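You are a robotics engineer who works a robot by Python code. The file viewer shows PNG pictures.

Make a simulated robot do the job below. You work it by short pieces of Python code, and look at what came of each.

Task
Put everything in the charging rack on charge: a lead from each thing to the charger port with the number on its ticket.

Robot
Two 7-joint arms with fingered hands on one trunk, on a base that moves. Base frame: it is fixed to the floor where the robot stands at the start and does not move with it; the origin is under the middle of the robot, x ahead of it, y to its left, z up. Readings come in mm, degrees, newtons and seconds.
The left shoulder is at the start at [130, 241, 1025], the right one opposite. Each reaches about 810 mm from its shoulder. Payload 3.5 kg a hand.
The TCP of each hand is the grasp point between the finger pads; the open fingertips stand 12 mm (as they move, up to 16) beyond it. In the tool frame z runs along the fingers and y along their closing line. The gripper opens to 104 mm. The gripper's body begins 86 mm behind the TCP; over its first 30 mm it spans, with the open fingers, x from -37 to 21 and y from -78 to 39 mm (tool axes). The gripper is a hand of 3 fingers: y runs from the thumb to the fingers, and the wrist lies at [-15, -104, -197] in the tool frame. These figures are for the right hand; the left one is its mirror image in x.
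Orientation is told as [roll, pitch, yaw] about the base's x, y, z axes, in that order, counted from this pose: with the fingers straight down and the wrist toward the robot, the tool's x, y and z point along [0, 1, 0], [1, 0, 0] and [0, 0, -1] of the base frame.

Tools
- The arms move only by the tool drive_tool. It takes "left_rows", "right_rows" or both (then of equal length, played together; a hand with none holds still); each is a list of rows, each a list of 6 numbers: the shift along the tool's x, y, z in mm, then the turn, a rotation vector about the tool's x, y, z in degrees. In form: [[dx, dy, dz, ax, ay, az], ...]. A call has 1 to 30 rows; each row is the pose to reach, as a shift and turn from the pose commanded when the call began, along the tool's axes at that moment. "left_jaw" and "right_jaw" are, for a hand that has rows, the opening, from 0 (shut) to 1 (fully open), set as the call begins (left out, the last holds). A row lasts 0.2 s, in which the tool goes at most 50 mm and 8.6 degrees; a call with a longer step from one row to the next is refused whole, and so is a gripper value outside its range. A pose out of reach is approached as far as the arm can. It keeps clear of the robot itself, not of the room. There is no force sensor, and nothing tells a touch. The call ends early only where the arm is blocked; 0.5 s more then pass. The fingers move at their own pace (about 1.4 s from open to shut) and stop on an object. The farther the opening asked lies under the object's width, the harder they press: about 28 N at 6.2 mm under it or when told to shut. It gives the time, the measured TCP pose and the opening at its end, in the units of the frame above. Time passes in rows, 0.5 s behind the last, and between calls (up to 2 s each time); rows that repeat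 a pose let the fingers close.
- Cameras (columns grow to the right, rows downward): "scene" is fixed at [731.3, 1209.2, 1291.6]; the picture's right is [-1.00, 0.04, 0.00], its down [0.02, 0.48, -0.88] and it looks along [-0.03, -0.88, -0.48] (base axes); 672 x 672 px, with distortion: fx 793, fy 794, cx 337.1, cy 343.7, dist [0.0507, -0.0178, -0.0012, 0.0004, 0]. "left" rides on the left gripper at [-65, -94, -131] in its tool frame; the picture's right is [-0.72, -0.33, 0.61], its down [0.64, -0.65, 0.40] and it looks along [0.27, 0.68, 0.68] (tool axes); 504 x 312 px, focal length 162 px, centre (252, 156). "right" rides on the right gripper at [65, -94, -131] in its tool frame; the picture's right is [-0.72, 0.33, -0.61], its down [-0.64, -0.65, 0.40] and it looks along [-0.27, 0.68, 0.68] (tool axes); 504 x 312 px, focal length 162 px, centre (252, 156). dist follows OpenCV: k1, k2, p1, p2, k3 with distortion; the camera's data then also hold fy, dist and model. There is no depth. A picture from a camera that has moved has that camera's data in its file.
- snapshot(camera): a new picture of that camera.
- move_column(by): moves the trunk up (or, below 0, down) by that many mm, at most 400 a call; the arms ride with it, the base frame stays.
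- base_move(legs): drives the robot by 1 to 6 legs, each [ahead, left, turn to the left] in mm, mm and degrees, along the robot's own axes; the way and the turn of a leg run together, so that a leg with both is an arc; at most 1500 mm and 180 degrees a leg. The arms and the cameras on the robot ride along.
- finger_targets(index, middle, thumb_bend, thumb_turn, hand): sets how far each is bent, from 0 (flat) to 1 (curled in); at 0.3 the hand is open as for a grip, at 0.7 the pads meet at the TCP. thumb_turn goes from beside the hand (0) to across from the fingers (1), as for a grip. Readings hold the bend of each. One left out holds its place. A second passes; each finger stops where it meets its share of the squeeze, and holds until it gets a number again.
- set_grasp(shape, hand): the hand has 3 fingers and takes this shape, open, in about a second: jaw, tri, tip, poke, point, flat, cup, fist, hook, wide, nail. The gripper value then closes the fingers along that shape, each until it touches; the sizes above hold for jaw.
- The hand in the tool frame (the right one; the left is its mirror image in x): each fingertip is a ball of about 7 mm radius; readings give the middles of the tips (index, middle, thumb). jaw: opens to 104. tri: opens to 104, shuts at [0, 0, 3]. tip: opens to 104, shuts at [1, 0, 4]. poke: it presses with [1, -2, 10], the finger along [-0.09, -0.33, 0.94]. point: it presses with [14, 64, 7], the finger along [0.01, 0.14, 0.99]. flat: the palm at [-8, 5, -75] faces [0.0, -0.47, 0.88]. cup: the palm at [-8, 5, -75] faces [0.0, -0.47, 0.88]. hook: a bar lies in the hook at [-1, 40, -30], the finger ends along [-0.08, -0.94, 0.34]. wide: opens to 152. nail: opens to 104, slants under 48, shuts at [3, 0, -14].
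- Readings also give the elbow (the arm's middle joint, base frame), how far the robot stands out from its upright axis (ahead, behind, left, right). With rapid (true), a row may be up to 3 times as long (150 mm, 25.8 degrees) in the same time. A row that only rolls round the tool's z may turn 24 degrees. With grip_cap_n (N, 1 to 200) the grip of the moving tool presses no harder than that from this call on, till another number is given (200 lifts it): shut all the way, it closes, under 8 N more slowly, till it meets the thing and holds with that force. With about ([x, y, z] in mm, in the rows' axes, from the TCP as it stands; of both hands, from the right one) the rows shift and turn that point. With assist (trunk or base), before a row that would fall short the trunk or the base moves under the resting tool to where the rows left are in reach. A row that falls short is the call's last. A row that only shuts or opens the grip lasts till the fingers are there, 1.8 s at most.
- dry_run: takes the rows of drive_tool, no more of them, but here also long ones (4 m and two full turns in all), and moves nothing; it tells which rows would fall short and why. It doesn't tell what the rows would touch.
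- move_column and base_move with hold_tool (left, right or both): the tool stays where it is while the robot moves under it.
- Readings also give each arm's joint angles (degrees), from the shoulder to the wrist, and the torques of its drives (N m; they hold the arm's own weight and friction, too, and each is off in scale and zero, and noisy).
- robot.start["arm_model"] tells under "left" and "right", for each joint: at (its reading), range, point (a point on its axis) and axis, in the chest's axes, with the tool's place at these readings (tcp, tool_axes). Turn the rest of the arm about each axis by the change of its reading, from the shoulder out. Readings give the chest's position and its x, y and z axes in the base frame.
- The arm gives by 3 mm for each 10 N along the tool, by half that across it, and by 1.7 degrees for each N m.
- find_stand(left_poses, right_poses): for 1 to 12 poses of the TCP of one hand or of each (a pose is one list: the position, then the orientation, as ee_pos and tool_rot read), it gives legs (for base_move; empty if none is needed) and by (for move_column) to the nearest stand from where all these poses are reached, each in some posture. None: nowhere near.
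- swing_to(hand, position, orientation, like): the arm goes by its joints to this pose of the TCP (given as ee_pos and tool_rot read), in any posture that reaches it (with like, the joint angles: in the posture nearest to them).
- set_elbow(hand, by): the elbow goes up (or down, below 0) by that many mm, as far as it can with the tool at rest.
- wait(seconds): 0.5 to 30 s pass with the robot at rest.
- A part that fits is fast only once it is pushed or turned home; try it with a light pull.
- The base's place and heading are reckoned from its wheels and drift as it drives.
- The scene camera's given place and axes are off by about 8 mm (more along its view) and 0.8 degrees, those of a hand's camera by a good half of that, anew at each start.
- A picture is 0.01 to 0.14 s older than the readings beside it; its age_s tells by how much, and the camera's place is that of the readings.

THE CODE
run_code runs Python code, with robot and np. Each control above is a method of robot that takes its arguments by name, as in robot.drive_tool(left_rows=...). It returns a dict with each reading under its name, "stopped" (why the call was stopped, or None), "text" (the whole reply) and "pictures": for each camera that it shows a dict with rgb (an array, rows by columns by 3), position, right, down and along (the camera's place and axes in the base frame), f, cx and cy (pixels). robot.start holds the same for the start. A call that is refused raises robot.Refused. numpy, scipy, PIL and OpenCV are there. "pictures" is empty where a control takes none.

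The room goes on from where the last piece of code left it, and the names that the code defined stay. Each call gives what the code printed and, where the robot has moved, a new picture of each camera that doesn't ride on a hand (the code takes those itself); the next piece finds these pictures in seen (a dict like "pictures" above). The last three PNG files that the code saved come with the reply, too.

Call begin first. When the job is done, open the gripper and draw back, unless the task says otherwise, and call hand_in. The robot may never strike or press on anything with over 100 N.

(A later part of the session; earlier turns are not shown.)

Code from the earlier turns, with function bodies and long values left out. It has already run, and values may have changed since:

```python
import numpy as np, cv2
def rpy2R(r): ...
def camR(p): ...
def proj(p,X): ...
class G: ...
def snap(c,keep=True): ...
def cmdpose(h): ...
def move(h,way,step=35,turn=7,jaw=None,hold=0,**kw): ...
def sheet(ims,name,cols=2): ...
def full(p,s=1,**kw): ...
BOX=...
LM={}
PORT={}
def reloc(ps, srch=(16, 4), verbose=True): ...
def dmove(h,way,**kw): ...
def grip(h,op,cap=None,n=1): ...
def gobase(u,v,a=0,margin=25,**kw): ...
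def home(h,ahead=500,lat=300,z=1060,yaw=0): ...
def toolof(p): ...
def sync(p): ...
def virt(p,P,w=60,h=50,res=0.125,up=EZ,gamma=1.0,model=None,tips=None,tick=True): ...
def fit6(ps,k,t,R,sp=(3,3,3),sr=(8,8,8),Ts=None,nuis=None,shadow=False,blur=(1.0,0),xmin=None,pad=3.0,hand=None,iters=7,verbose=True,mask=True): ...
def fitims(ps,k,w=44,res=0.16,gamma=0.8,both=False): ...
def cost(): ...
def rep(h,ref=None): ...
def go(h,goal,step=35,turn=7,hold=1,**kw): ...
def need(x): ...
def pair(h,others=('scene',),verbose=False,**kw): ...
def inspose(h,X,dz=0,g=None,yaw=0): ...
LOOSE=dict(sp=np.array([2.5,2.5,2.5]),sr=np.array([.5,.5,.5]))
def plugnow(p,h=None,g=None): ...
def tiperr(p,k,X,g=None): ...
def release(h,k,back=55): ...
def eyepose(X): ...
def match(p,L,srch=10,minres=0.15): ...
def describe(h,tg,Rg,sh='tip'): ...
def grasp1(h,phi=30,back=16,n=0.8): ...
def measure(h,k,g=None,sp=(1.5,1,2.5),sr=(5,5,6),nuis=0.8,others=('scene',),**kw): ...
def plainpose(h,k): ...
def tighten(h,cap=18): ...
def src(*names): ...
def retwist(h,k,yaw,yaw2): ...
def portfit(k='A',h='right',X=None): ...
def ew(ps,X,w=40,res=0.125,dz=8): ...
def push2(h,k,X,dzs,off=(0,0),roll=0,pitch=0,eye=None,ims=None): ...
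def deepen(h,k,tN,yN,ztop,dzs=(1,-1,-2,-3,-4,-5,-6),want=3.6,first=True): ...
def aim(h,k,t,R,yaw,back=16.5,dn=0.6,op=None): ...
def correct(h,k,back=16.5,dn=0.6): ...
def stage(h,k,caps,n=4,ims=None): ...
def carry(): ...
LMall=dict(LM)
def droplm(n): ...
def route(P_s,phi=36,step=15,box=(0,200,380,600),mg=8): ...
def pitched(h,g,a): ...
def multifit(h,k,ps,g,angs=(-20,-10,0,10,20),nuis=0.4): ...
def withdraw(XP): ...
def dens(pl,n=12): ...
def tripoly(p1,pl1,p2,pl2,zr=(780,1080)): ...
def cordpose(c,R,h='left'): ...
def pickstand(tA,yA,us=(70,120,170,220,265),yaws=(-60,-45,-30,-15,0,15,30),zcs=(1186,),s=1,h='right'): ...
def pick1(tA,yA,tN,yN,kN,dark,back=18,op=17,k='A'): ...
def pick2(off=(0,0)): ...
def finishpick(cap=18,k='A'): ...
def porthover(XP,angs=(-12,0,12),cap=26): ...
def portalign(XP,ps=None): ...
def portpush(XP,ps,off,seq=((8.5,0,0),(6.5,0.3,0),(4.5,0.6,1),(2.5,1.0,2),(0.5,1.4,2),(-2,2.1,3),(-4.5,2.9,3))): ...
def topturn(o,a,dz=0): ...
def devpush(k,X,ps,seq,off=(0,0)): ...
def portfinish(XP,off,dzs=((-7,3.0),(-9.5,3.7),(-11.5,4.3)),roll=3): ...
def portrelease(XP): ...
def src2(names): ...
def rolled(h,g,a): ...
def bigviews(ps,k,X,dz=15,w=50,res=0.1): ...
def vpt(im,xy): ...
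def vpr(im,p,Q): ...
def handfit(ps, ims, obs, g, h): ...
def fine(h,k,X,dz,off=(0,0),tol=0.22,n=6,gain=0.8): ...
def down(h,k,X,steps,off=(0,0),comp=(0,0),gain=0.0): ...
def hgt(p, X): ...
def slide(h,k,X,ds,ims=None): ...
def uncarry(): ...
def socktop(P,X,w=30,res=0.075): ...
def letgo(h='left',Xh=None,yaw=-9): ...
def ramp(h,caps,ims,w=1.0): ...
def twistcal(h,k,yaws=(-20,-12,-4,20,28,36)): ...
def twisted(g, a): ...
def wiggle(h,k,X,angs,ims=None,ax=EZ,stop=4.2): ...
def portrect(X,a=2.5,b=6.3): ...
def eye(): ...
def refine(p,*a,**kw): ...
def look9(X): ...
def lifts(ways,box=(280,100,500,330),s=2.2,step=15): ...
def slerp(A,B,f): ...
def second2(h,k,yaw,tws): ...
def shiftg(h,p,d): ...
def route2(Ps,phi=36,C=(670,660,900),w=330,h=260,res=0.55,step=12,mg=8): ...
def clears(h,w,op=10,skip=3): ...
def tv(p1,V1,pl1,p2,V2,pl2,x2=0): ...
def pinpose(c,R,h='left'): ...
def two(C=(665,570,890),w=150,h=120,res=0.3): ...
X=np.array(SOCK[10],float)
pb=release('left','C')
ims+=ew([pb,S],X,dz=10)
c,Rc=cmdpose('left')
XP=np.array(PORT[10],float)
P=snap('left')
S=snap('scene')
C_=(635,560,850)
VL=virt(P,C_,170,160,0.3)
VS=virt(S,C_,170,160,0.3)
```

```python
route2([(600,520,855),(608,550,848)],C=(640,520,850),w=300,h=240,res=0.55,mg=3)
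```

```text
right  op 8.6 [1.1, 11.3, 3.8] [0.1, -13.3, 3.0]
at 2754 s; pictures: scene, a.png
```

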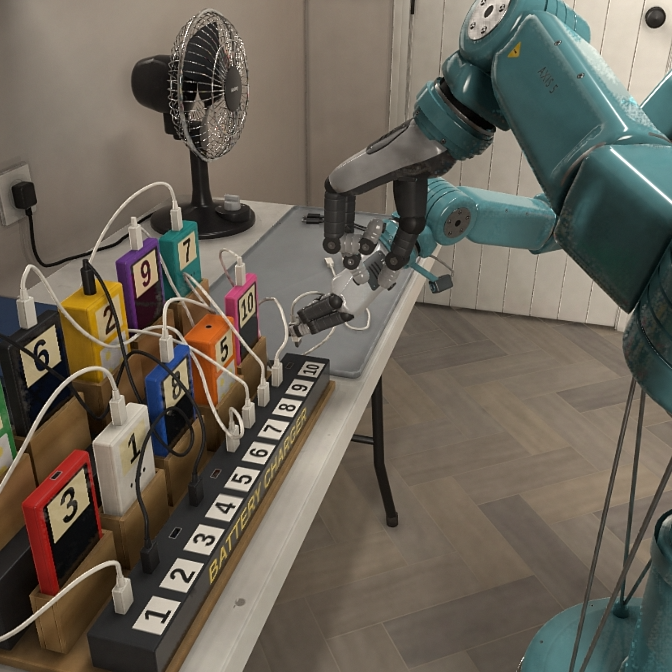

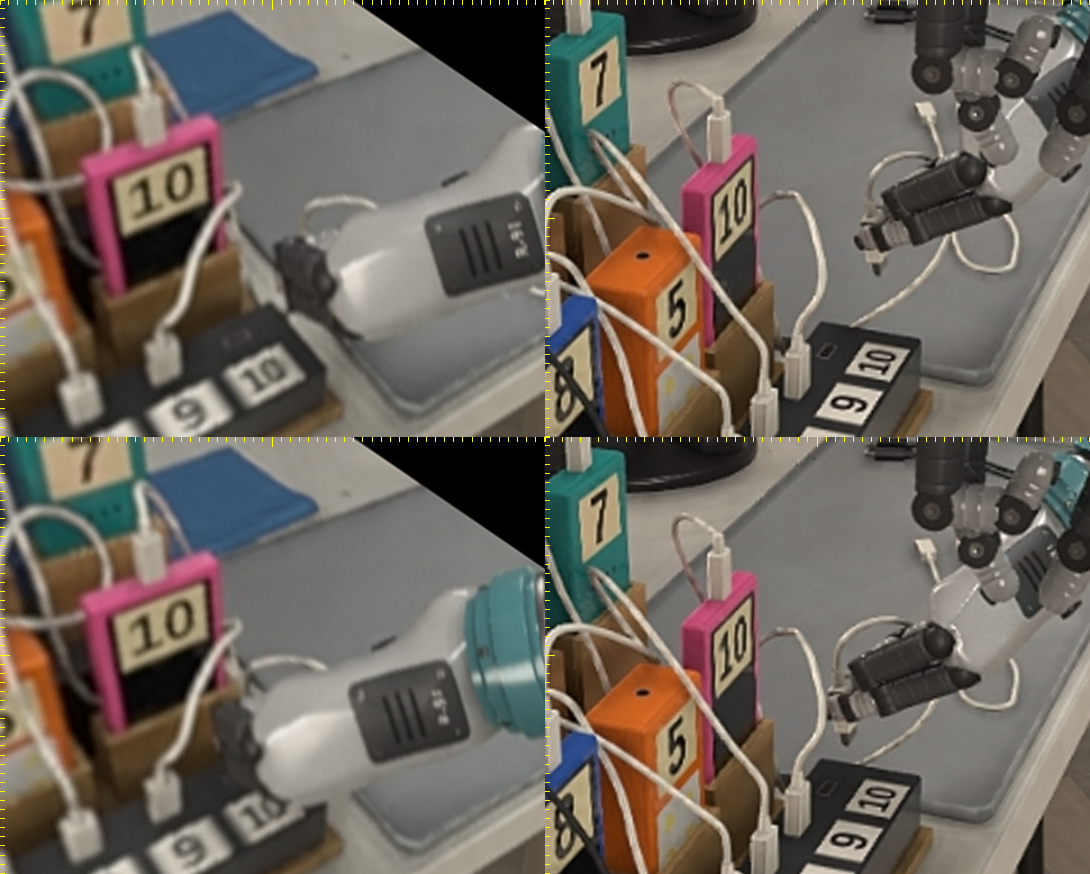

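```python
def seteye(XP,offs=((-8,14,14),(-14,26,24),(-20,45,35))):
    pe,Re=eyepose(XP); need(go('left',(pe+[-20,150,70],Re),margin=15)); G.useeye=False
    for o in offs:
        need(dmove('left',(pe+np.array(o,float),Re),step=20,hold=2,margin=8)); Lp=snap('left'); refine(Lp,verbose=True,**LOOSE)
        if Lp['nlm']>=3: break
    G.eyefix=(Lp['position'].copy(),camR(Lp).copy()); G.useeye=True; return Lp
def hover(XP,angs):
    grip('right',0,cap=26,n=3); rep('right'); need(move('right',inspose('right',XP,26),step=8,hold=2))
    ps=pair('right',('left',),**LOOSE); multifit('right','A',ps,G.g['right'],angs=angs); print('err',*[x.round(1) for x in tiperr(ps[0],'A',XP)],ps[0].get('nlm'),ps[1].get('nlm')); return ps
Lp=seteye(XP); ps=hover(XP,(-8,0,8))
sheet(fitims(ps,'A',both=True,res=0.125)+[virt(Lp,XP+[0,0,5],44,44,0.125,gamma=0.6,tips=portrect(XP))],'a.png')
```

```text
left no landmarks
left dx [ 1.51 -0.03 -1.2   0.25  0.03  0.32] lm 2/2 med 0.01
left dx [ 2.05  0.85 -1.18  0.15 -0.11  0.22] lm 3/3 med 0.02
right  op 7.5 [1.1, 11.3, 3.8] [0.6, -12.6, 2.7]
[11.1, 8.3, 7.6]
right pinch(back,w,n) [17.2  0.7  5.6] rot(tw,pitch,yaw) [ -0.1 -14.    7.3] tip [22.6 -2.6 16.5]
err [-1.1  2.2 17.2] [-1.8 14.  -2. ] 5 3
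at 2765 s; pictures: scene, a.png
```

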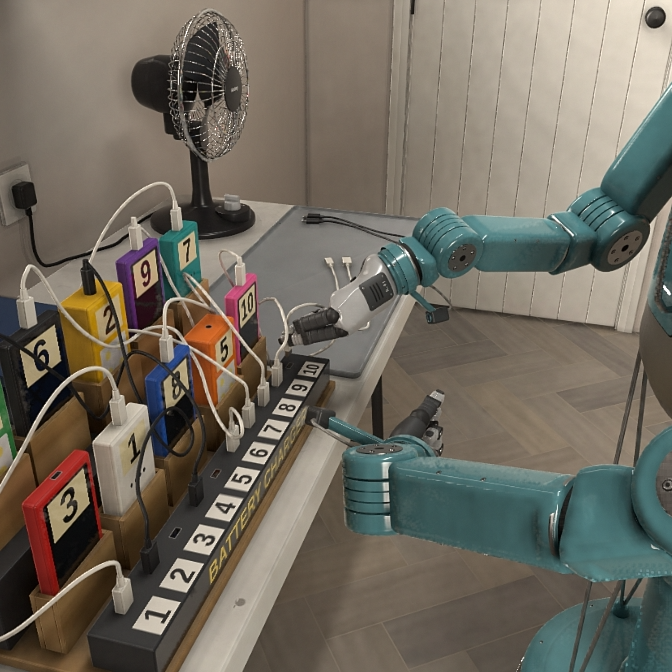

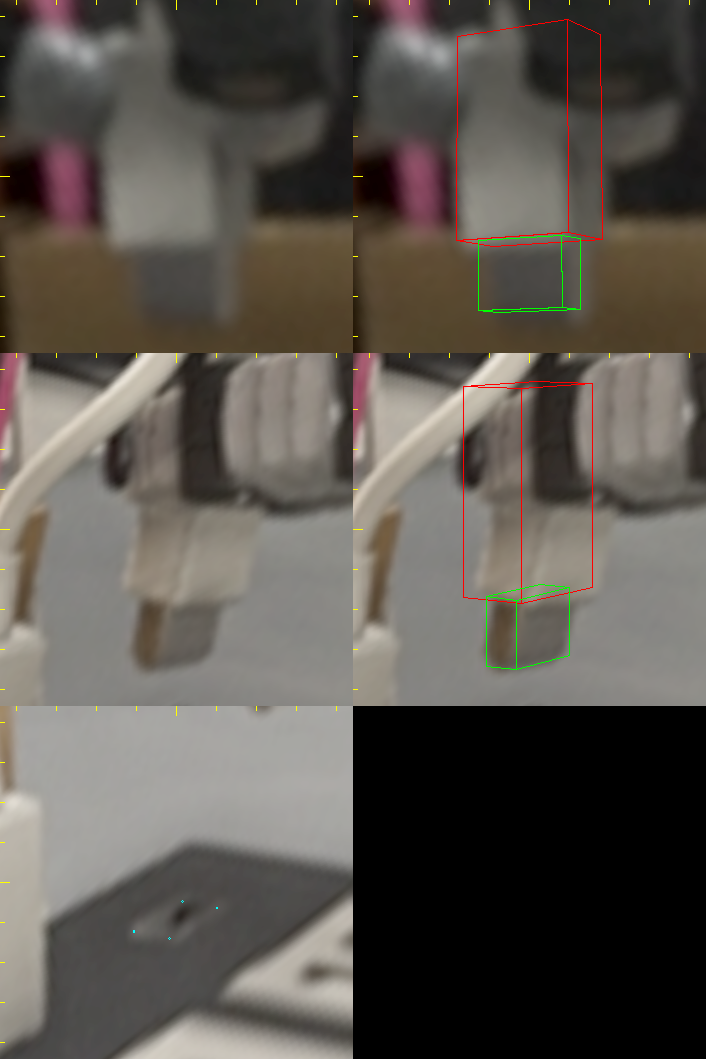

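```python
def tipfit(h,k,ps,g0,angs,rolls=(0,),ds=(0,),nuis=0.4):
    out=[]; Ts=[toolof(p) if p['cam']==h else p['tool_'+h] for p in ps]; tip0=g0[0]+g0[1][:,0]*4
    for a in angs:
        for b in rolls:
            for d in ds:
                g1=pitched(h,rolled(h,g0,b),a); g1=(tip0+g1[1][:,0]*(d-4),g1[1])
                r=fit6(ps,k,g1[0],g1[1],sp=(1.5,1.5,2.5),sr=(0.3 if k=='B' else 4,6,6),Ts=Ts,nuis=[0]+[nuis]*(len(ps)-1),hand=h,blur=(1.5,0.7,0),verbose=False,iters=5); out.append((cost(),r,G.fit))
    print([round(float(o[0])*1000,1) for o in out]); c,g,G.fit=min(out,key=lambda o:o[0]); describe(h,*g); G.g[h]=g; return g
tipfit('right','A',ps,G.g['right'],(-9,-14),rolls=(0,-4),ds=(1,))
print('err',*[x.round(1) for x in tiperr(ps[0],'A',XP)]); sheet(fitims(ps,'A',both=True,res=0.125),'a.png')
```

```text
[8.0, 8.2, 8.6, 7.6]
right pinch(back,w,n) [17.9 -0.7  1.6] rot(tw,pitch,yaw) [ 0.6 -2.6  5. ] tip [22.2 -3.  17.2]
err [-0.   1.7 17.1] [ 0.3  2.7 -3.3]
at 2765 s; pictures: a.png
```

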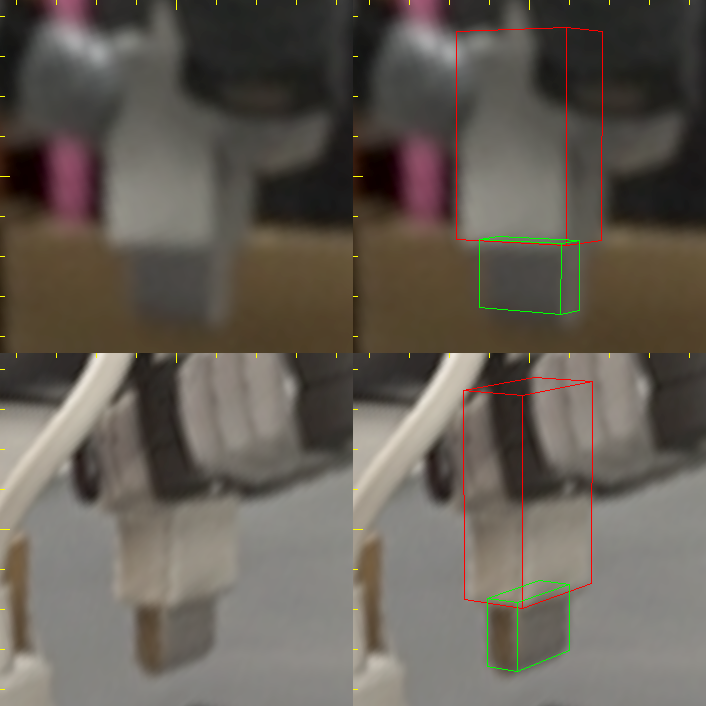

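```python
def portview(XP,dz=11.2,off=(0,0)):
    p=fine('right','A',XP,16,off=off,gain=0.8,tol=0.4,n=2)
    p=fine('right','A',XP,dz,off=off,gain=0.65,tol=0.27,n=5)
    ps=pair('right',('left',),**LOOSE); print('err',*[x.round(1) for x in tiperr(ps[0],'A',XP)],ps[0].get('nlm'),ps[1].get('nlm')); t_,R_=plugnow(ps[0]); im=[]
    for q in (ps[1],ps[0]): im+=[virt(q,XP+[0,0,7],32,32,0.08,gamma=0.5,tips=portrect(XP)),virt(q,XP+[0,0,7],32,32,0.08,gamma=0.5,model=('A',t_,R_))]
    sheet(im,'a.png'); return ps
sync(ps[0]); need(move('right',inspose('right',XP,21),step=6,turn=3,hold=2)); ps=portview(XP)
```

```text
[-0.81 -1.17  7.8 ] Traceback (most recent call last):
  File "code413", line 7, in <module>
    sync(ps[0]); need(move('right',inspose('right',XP,21),step=6,turn=3,hold=2)); ps=portview(XP)
                                                                                     ~~~~~~~~^^^^
  File "code413", line 2, in portview
    p=fine('right','A',XP,16,off=off,gain=0.8,tol=0.4,n=2)
  File "code290", line 4, in fine
    p=snap(h); need(refine(p,**LOOSE) is not None and p['nlm']>=3); e,r=tiperr(p,k,X); e=e-[0,0,dz-DIM[k]['Ls']]
               ~~~~^^^^^^^^^^^^^^^^^^^^^^^^^^^^^^^^^^^^^^^^^^^^^^^
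RuntimeError: step failed
at 2766 s; pictures: scene
```

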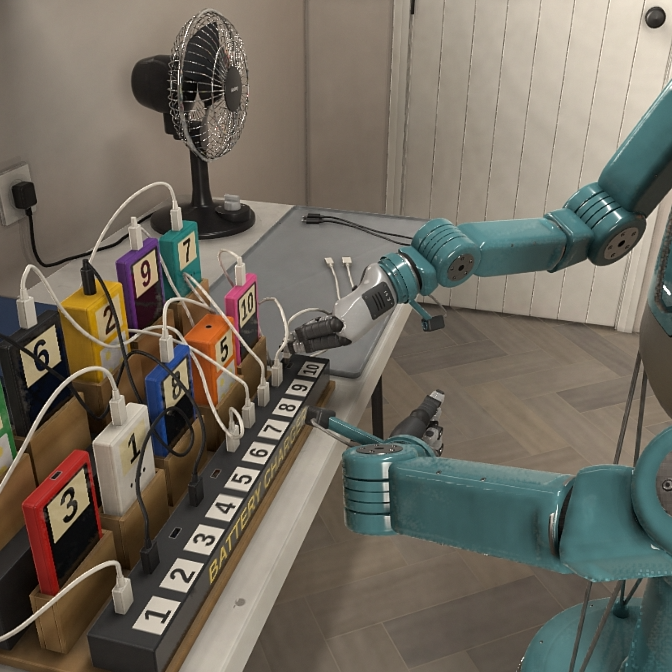

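```python
src2(['mkpatch','match'])
P=snap('right'); refine(P,verbose=True,**LOOSE); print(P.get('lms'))
for n,L in LMall.items():
    m=match(P,L,5)
    if m and m[1]>0.7: print(n,round(m[1],2),(np.array(m[0])-proj(P,L['X']).ravel()).round(2),end='; ')
full(P,2,gamma=0.7).save('a.png')
```

```text
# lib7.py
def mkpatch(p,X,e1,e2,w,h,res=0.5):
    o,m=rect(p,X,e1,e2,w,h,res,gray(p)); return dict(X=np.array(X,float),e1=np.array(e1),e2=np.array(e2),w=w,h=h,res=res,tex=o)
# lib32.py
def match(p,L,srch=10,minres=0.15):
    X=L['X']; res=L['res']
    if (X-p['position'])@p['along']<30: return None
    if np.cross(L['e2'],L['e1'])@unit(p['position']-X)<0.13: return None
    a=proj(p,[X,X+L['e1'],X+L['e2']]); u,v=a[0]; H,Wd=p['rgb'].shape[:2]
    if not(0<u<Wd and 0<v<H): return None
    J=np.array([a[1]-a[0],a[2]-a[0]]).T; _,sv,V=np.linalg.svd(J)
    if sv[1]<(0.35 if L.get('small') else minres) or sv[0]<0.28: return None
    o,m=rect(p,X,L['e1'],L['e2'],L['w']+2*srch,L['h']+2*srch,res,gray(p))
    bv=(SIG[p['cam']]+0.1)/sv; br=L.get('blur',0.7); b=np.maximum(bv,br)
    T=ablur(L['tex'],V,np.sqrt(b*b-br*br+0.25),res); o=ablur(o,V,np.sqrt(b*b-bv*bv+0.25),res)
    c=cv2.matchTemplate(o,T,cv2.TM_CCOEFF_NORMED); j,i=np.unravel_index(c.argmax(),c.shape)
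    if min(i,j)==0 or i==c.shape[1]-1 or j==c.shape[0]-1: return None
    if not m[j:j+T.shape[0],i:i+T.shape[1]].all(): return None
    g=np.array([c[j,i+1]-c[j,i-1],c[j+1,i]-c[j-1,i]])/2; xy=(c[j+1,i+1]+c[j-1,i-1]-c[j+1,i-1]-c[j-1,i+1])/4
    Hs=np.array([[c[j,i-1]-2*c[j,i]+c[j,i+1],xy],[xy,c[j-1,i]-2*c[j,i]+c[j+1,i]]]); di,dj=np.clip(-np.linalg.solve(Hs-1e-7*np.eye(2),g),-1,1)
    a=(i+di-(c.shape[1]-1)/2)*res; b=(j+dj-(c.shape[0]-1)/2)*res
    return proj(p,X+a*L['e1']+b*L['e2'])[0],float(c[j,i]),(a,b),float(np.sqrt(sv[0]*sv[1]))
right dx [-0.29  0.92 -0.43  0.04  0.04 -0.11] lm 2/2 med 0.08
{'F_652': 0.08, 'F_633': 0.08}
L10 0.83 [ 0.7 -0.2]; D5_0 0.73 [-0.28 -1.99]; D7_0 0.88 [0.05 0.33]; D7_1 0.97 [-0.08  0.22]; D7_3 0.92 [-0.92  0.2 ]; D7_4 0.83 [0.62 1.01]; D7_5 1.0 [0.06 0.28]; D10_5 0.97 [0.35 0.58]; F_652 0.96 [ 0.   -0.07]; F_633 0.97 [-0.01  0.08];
at 2766 s; pictures: a.png
```

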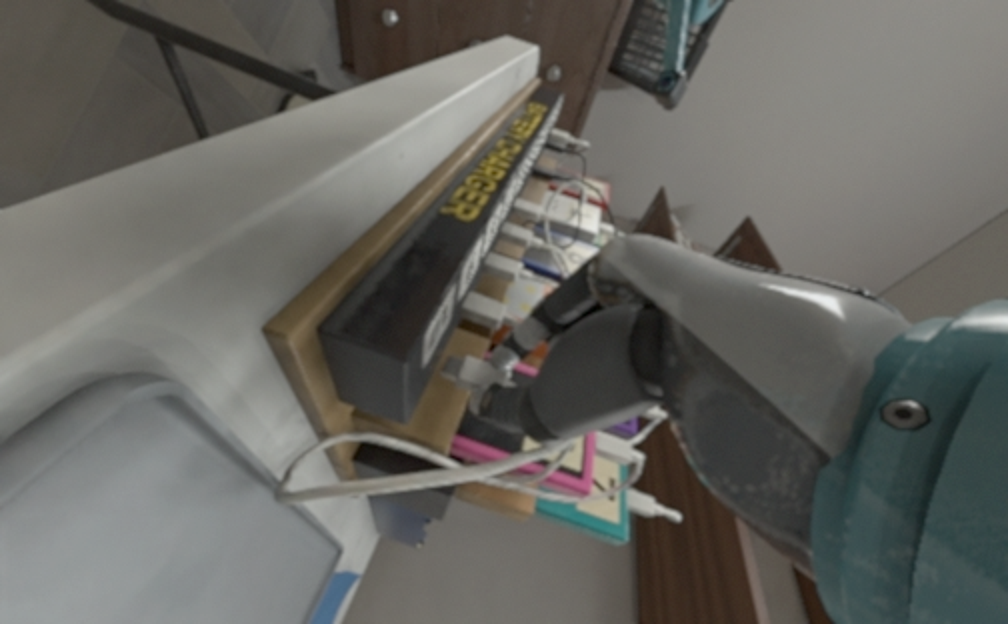

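```python
for n in LMall:
    if n.startswith(('D7_','D10_')): LM[n]=LMall[n]
ps=portview(XP); print(ps[0].get('lms'))
```

```text
[ 1.74  0.79 -0.53] [-0.29  0.61 -0.55] [-0.21  0.33 -0.44] 
[-0.22  0.32  4.37] [ 0.27 -0.71  2.04] [ 0.64 -1.16  0.1 ] [ 0.1   0.45 -0.03] [ 0.18 -0.45  0.08] [ 0.12  0.38 -0.01] 
err [0.1 0.4 2.5] [ 0.2 -0.4  0.1] 5 3
{'F_652': 0.09, 'F_633': 0.09, 'D7_1': 0.05, 'D7_3': 0.65, 'D7_5': 0.06, 'D10_5': 0.05}
at 2770 s; pictures: scene, a.png
```

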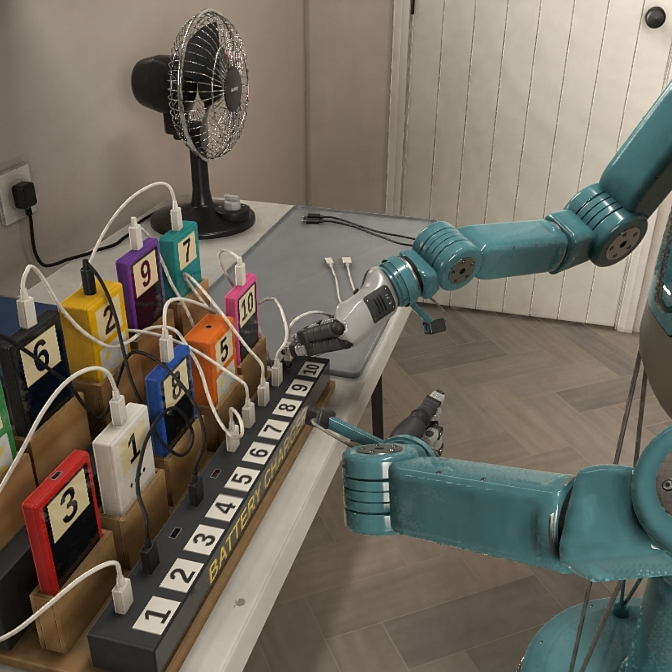

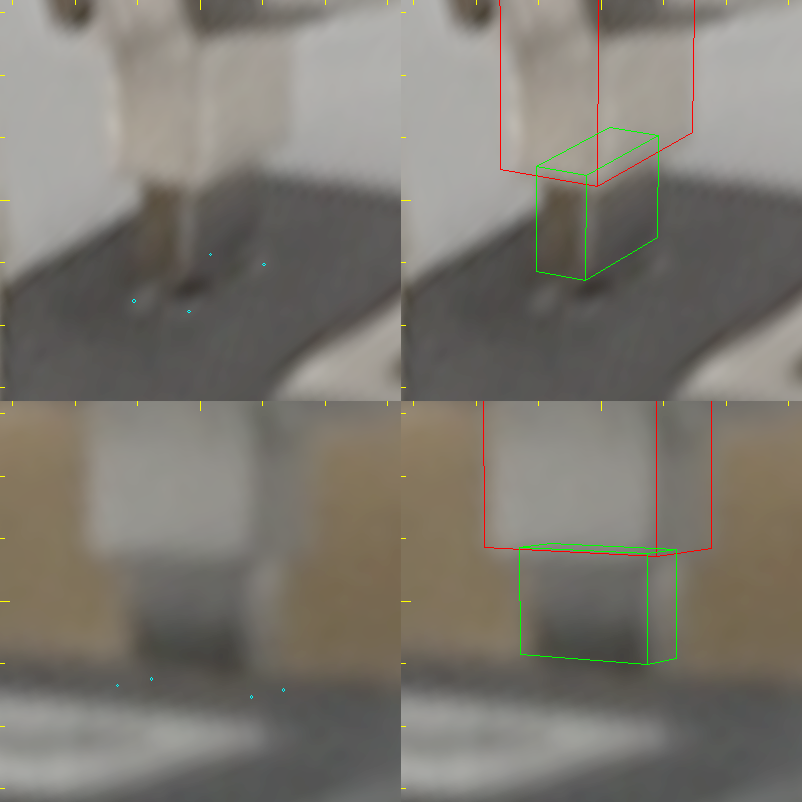

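```python
off=(0.0,0.5)
portpush(XP,ps,off); sheet(G.ims,'a.png')
```

```text
cmd 8.5 pinch [-1.9  1.9 27.3] F [ 0.5 -0.1  0.6] lm 5 [1.2, 11.8, 5.1] [-0.3, -12.7, 3.3]
cmd 6.5 pinch [-2.4  2.2 24.7] F [1.4 2.6 0.7] lm 5 [1.2, 11.8, 5.1] [-1.8, -12.0, 2.8]
cmd 4.5 pinch [-2.7  2.9 24.1] F [-0.3  0.7  3.3] lm 5 [1.2, 11.8, 5.1] [-2.2, -10.8, 2.5]
cmd 2.5 pinch [-2.1  2.8 23.6] F [0.7 2.4 4. ] lm 5 [1.2, 11.8, 5.1] [-3.3, -11.1, 2.3]
cmd 0.5 pinch [-2.2  3.  23. ] F [-0.2  2.3  6. ] lm 5 [1.2, 11.8, 5.1] [-3.3, -11.1, 2.3]
cmd -2.0 pinch [-2.4  4.7 21.5] F [-0.2  3.5  7.3] lm 5 [-0.4, 13.6, 4.3] [-4.7, -9.8, 1.5]
cmd -4.5 pinch [-2.5  4.7 20. ] F [-0.7  3.3  9.8] lm 5 [-0.4, 13.6, 4.3] [-4.4, -9.8, 2.0]
at 2776 s; pictures: scene, a.png
```

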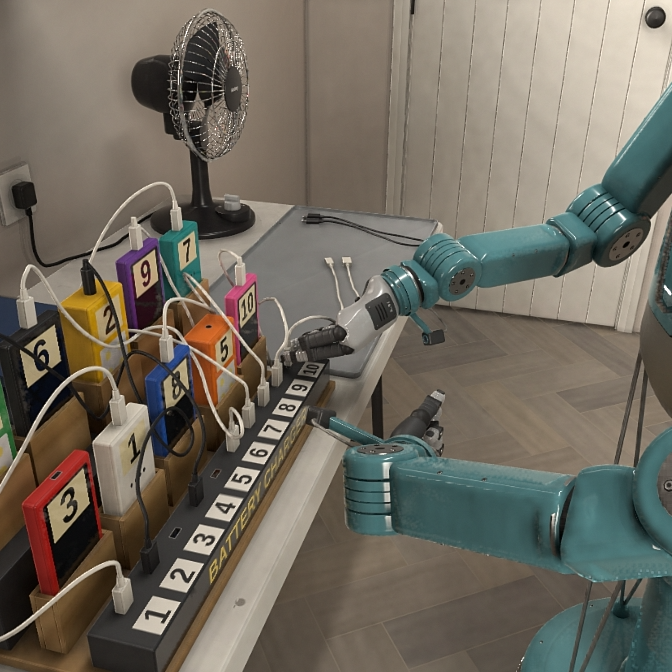

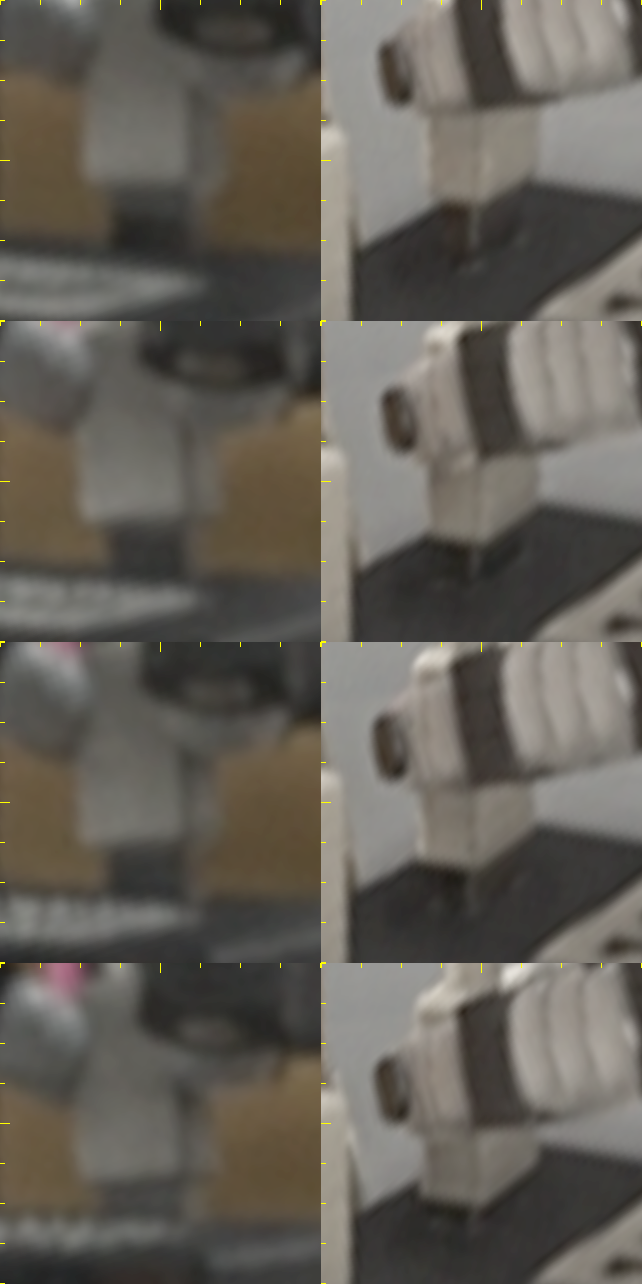

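```python
ims=[]
def look10(X):
    E=snap('left'); refine(E,**LOOSE); P=snap('right'); refine(P,**LOOSE); return ew([P,E],X,dz=12)
for dz,dv,r in ((-4,5.0,5),(-4.5,6.5,6),(-7,7.0,6)):
    push2('right','A',XP,[dz],off=(off[0],off[1]-dv),roll=r); ims+=look10(XP)
sheet(ims,'a.png')
```

```text
cmd -4.0 pinch [-2.7  2.5 20. ] F [-2.3  4.3  9.8] lm 5 [-0.4, 13.6, 4.3] [-4.1, -10.1, 2.4]
cmd -4.5 pinch [-3.3  1.3 20.2] F [0.8 7.5 8. ] lm 5 [-0.4, 13.6, 4.3] [-4.1, -10.1, 2.4]
cmd -7.0 pinch [-3.2  1.1 19.8] F [-0.9  6.7 11.2] lm 4 [0.4, 14.0, 5.0] [-4.1, -10.1, 2.4]
at 2778 s; pictures: scene, a.png
```

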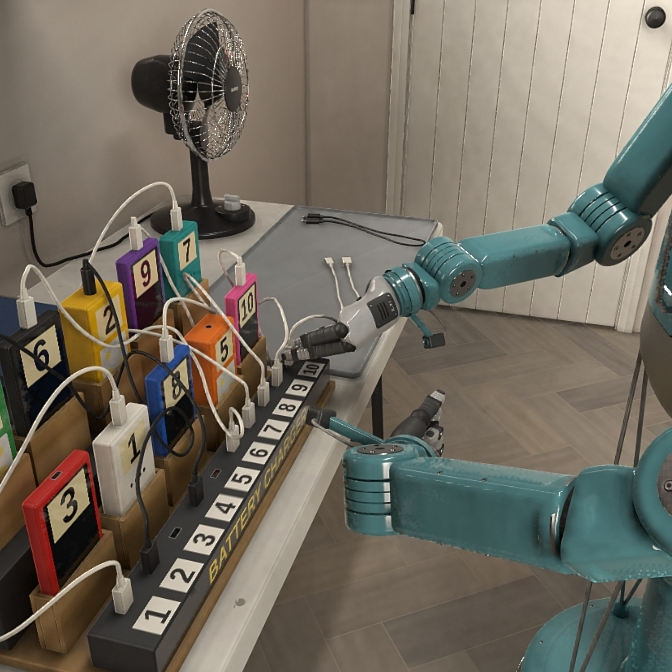

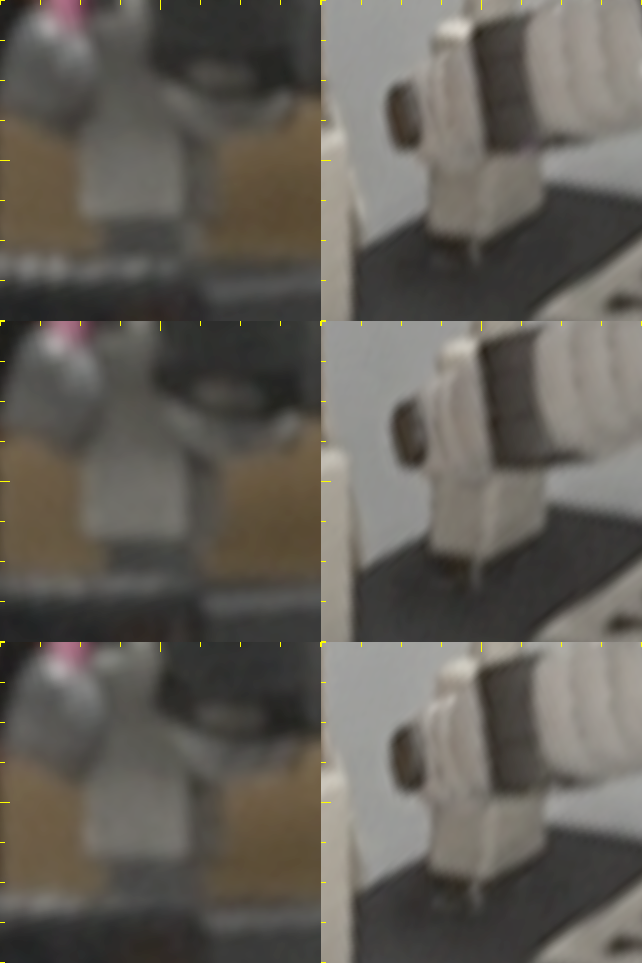

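```python
import inspect
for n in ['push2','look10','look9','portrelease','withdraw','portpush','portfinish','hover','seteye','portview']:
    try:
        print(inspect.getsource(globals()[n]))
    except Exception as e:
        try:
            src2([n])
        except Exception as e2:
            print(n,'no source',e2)
XP=PORT[10]
look10(XP)
```

```text
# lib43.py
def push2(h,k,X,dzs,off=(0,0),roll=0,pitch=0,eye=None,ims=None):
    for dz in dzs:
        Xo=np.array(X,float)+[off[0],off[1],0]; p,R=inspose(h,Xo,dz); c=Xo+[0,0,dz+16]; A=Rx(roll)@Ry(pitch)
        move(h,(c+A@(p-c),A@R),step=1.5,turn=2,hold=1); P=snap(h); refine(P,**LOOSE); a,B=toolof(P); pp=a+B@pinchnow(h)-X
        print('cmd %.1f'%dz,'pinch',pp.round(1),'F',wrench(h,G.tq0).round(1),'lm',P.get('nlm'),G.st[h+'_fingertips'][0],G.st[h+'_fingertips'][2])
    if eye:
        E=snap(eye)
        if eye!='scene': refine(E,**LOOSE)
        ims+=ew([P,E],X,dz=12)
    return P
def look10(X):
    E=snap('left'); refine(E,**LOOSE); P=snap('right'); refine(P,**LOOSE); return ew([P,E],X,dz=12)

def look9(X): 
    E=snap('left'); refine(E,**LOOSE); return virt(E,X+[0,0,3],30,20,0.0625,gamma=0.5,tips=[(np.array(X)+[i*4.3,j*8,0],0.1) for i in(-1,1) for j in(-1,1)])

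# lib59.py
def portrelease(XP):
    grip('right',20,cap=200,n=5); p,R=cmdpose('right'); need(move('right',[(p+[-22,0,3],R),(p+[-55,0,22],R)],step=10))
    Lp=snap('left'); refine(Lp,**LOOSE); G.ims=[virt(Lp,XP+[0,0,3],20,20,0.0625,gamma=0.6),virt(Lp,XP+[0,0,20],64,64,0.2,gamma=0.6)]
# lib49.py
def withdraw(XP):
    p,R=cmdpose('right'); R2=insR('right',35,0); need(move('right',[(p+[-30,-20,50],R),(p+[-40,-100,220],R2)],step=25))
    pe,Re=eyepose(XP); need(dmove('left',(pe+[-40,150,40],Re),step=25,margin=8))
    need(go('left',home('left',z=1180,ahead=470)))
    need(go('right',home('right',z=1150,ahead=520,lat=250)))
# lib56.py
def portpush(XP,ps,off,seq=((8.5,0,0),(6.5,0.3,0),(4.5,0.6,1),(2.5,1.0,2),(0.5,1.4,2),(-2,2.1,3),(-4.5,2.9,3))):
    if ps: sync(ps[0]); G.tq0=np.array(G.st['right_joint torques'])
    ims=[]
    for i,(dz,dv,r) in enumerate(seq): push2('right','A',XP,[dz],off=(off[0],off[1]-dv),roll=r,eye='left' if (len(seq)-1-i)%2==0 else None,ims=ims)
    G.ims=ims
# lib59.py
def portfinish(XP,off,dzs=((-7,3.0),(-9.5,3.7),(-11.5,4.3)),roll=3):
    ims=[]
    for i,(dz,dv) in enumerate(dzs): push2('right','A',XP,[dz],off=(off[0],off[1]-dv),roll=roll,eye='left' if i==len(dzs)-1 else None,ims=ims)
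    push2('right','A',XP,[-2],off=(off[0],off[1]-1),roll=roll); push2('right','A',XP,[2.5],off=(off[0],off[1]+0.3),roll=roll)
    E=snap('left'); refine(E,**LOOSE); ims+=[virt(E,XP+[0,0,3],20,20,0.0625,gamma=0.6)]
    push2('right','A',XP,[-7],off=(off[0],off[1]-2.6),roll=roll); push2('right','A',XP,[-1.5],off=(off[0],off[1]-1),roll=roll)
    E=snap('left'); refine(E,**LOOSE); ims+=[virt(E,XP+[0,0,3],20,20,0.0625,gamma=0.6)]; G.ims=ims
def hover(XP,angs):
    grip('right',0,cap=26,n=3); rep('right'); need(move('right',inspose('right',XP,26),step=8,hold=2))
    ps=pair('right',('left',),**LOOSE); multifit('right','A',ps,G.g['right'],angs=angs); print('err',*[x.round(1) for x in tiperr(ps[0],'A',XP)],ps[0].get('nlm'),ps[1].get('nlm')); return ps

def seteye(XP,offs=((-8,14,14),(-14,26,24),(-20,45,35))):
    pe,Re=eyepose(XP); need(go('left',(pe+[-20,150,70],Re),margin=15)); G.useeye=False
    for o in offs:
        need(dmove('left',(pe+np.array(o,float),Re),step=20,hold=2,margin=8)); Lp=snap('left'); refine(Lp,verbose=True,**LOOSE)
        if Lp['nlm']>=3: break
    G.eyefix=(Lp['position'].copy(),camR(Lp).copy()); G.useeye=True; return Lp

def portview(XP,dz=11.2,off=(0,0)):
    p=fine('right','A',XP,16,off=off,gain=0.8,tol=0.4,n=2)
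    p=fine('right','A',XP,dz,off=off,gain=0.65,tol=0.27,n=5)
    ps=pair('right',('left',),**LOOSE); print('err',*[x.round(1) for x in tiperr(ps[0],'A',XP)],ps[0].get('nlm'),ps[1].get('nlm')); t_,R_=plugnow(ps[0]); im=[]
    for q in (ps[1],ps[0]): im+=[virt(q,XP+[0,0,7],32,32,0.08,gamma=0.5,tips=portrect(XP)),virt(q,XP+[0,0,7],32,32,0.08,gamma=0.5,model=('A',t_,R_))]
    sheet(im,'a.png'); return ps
at 2778 s; pictures: none, as the robot has not moved
```

```python
ims=look10(XP); ims+=[look9(XP)]
sheet(ims,'a.png'); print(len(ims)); rep('right')
src2(['ew','sheet','virt'])
```

```text
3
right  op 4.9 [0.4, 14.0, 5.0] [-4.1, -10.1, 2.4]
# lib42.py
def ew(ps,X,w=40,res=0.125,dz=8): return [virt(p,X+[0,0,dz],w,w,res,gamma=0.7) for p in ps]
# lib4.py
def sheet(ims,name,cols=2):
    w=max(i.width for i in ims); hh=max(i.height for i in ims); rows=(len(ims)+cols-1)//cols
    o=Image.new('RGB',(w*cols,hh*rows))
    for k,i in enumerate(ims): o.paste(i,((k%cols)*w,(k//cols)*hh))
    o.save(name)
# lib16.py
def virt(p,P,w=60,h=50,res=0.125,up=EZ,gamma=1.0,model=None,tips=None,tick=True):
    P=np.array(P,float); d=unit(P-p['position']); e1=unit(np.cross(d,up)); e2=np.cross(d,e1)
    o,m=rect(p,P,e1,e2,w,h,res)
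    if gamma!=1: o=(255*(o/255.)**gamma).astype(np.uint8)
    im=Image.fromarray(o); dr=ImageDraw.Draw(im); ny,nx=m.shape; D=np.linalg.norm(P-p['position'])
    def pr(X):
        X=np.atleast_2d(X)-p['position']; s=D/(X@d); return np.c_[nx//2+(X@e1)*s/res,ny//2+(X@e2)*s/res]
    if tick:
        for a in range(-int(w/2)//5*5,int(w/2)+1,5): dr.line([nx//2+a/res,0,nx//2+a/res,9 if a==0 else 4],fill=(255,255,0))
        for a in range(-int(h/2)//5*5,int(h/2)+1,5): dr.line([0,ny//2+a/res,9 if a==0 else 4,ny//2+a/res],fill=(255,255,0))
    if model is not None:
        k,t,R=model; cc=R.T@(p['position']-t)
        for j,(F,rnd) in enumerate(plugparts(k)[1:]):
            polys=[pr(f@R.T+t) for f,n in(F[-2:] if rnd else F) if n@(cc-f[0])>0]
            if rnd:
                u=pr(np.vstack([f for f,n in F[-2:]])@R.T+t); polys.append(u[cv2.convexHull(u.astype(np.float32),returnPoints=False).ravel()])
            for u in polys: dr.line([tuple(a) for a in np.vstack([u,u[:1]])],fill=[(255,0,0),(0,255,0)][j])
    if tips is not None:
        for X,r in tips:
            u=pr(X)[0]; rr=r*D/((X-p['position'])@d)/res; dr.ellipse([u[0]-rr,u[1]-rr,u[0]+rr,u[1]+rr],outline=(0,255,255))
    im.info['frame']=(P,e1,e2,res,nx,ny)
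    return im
at 2778 s; pictures: a.png
```

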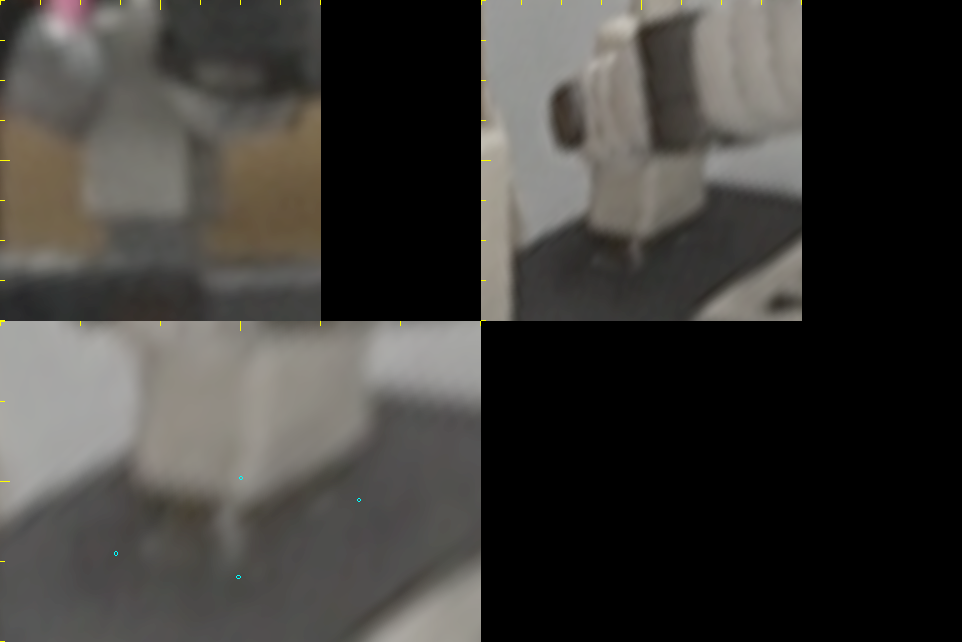

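```python
for dz,du,dv,r in [(-3,0.5,5.0,5),(-6,1.0,4.5,4.5),(-8,1.0,5.0,4.5)]:
    push2('right','A',XP,[dz],off=(du,0.5-dv),roll=r)
ims=look10(XP)+[look9(XP)]; sheet(ims,'a.png')
```

```text
cmd -3.0 pinch [-1.9  1.4 20.1] F [1.3 6.4 5.8] lm 4 [-0.4, 13.6, 4.7] [-4.1, -10.1, 2.4]
cmd -6.0 pinch [-1.2  2.3 19.4] F [-0.8  3.9  9.6] lm 5 [-0.4, 13.6, 4.7] [-4.1, -10.1, 2.4]
cmd -8.0 pinch [-1.8  2.4 16.8] F [1.9 7.  7.1] lm 5 [-0.2, 14.2, 4.8] [-4.1, -10.1, 2.4]
at 2781 s; pictures: scene, a.png
```

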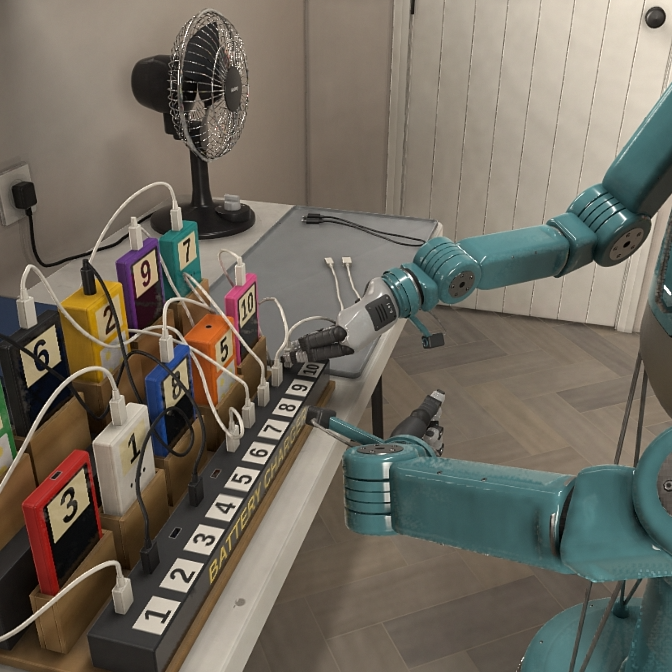

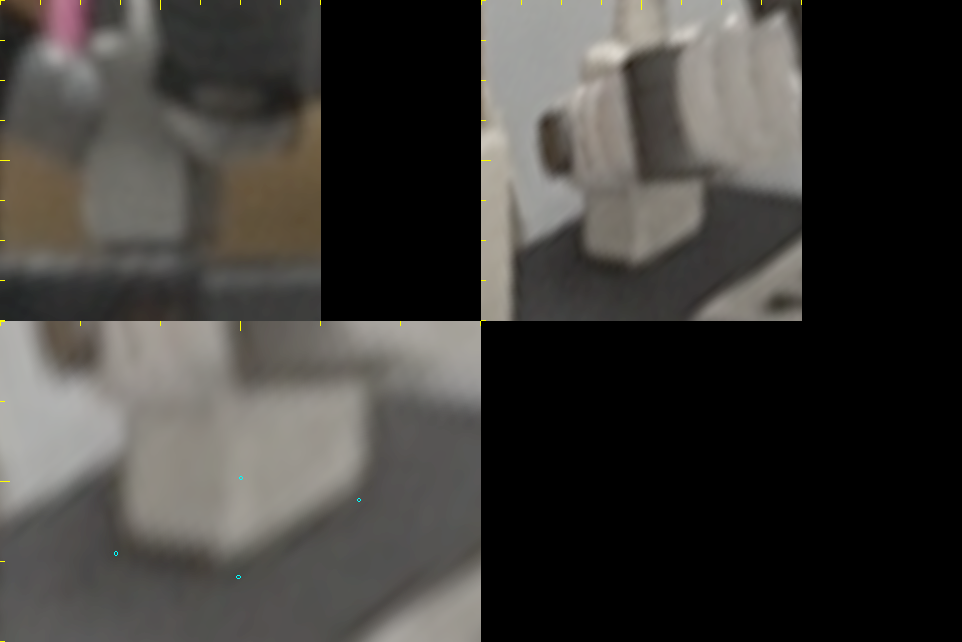

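```python
for dz,du,dv,r in [(-10,1.0,4.8,4),(-12,1.0,5.0,4),(-13.5,1.0,5.2,4)]:
    push2('right','A',XP,[dz],off=(du,0.5-dv),roll=r)
ims=look10(XP)+[look9(XP)]; sheet(ims,'a.png')
```

```text
cmd -10.0 pinch [-1.6  2.7 15.6] F [0.4 5.9 8.5] lm 5 [-0.2, 14.2, 4.8] [-4.1, -10.1, 2.4]
cmd -12.0 pinch [-1.5  3.  14.8] F [-3.8  2.6 13.4] lm 4 [-0.2, 14.2, 4.8] [-4.3, -8.9, 1.5]
cmd -13.5 pinch [-1.5  3.2 14.2] F [-1.9  3.9 13.2] lm 5 [-0.2, 14.2, 4.8] [-4.3, -8.9, 1.5]
at 2783 s; pictures: scene, a.png
```

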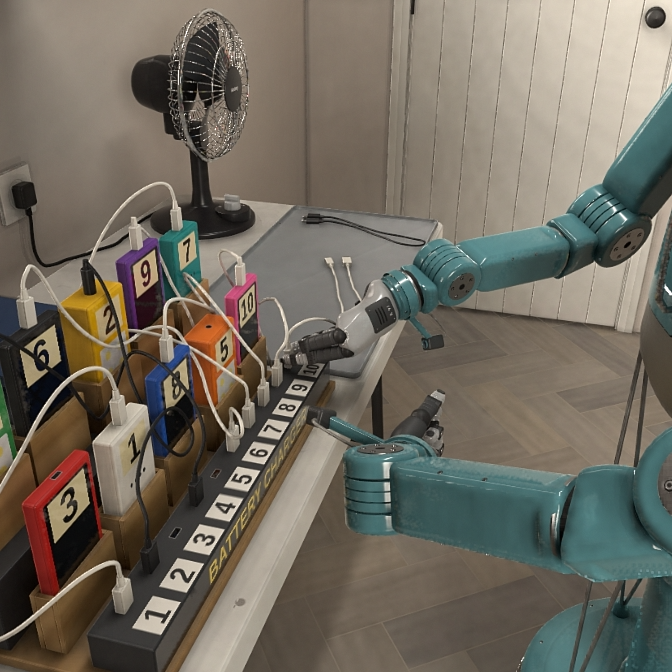

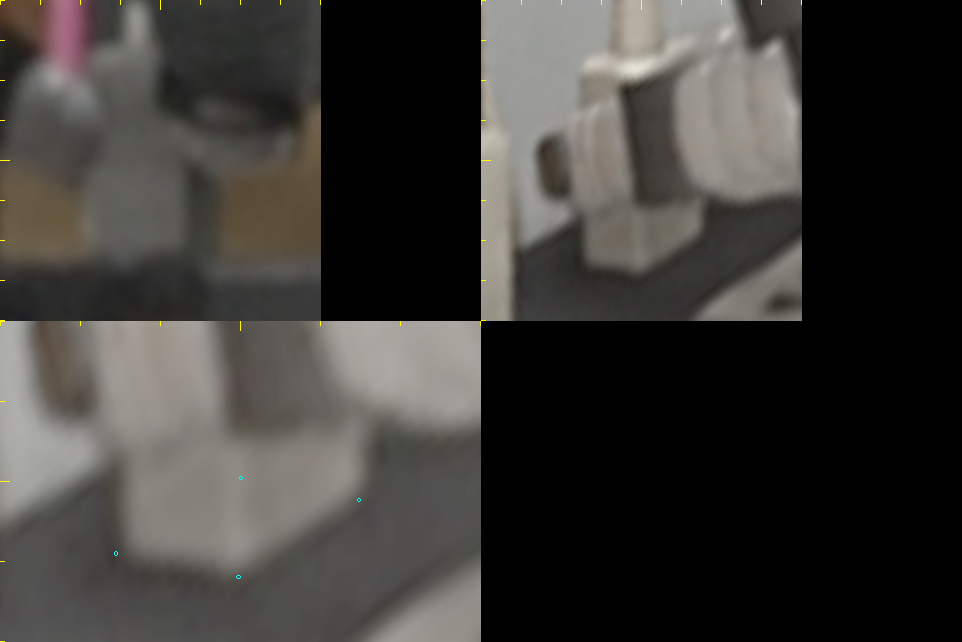

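```python
ims=[]
push2('right','A',XP,[-5],off=(1.0,0.5-3.5),roll=3.5)
push2('right','A',XP,[-1],off=(1.0,0.5-2.5),roll=3)
push2('right','A',XP,[2],off=(1.0,0.5-1.5),roll=3)
ims+=[look9(XP)]
push2('right','A',XP,[-6],off=(1.0,0.5-3.8),roll=3.5)
push2('right','A',XP,[-11],off=(1.0,0.5-4.8),roll=4)
ims+=[look9(XP)]
push2('right','A',XP,[-3],off=(1.0,0.5-2.8),roll=3.5)
ims+=[look9(XP)]
sheet(ims,'a.png')
```

```text
cmd -5.0 pinch [-1.8  2.2 15.5] F [-2.9  1.3  4.8] lm 4 [0.2, 13.3, 4.8] [-4.5, -9.7, 2.1]
cmd -1.0 pinch [-1.4  2.  17.6] F [0.8 1.7 1.2] lm 5 [5.2, 13.4, 6.4] [-1.4, -11.3, 2.7]
cmd 2.0 pinch [-1.2  1.9 18. ] F [ 0.9  2.5 -5.6] lm 5 [2.0, 12.0, 4.8] [-2.4, -11.6, 2.7]
cmd -6.0 pinch [-0.6  2.3 15.9] F [-0.7  3.5  4.1] lm 5 [0.7, 12.5, 6.4] [-4.1, -11.1, 2.8]
cmd -11.0 pinch [-1.7  2.6 15.2] F [2.  6.1 7.4] lm 4 [0.3, 13.1, 5.9] [-4.8, -9.8, 3.1]
cmd -3.0 pinch [-1.3  2.  16.2] F [ 1.2  4.5 -1. ] lm 5 [0.0, 12.8, 5.2] [-3.2, -11.7, 3.3]
at 2792 s; pictures: scene, a.png
```

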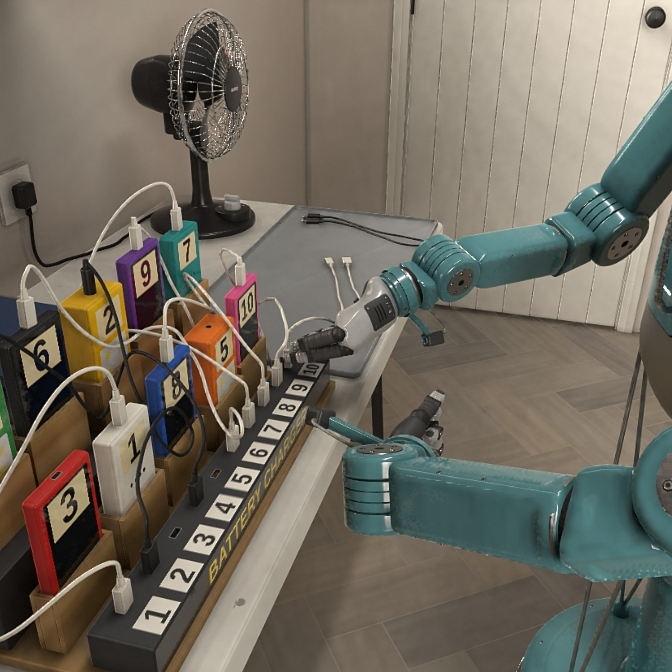

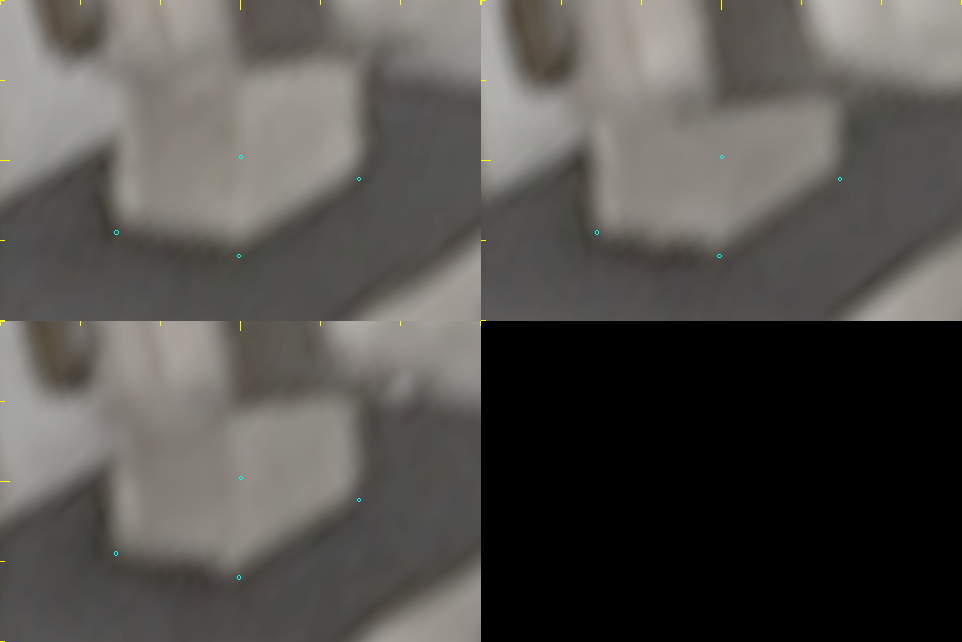

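```python
ims=[]
push2('right','A',XP,[-9],off=(1.0,0.5-4.2),roll=4)
push2('right','A',XP,[-13],off=(1.0,0.5-4.8),roll=4)
push2('right','A',XP,[-15.5],off=(1.0,0.5-5.2),roll=4)
ims+=[look9(XP)]
push2('right','A',XP,[-8],off=(1.0,0.5-3.8),roll=3.5)
push2('right','A',XP,[-4.5],off=(1.0,0.5-2.8),roll=3.5)
ims+=[look9(XP)]
sheet(ims,'a.png')
```

```text
cmd -9.0 pinch [-1.1  2.5 15.1] F [-0.4  5.3  6.8] lm 5 [0.6, 12.8, 5.6] [-4.7, -10.4, 2.3]
cmd -13.0 pinch [-0.8  2.6 14.2] F [-1.1  4.1 11.5] lm 5 [0.6, 12.8, 5.6] [-4.3, -10.4, 2.6]
cmd -15.5 pinch [-1.1  2.4 13.8] F [-1.7  4.  13.3] lm 5 [0.6, 12.8, 5.6] [-5.8, -9.8, 2.1]
cmd -8.0 pinch [-1.2  2.9 14.4] F [-3.4  2.3  5.5] lm 6 [0.6, 12.8, 5.6] [-4.9, -9.6, 3.6]
cmd -4.5 pinch [-1.6  2.6 15.4] F [-2.4  1.6  2.4] lm 4 [0.6, 12.8, 5.6] [-4.9, -9.6, 3.6]
at 2798 s; pictures: scene, a.png
```

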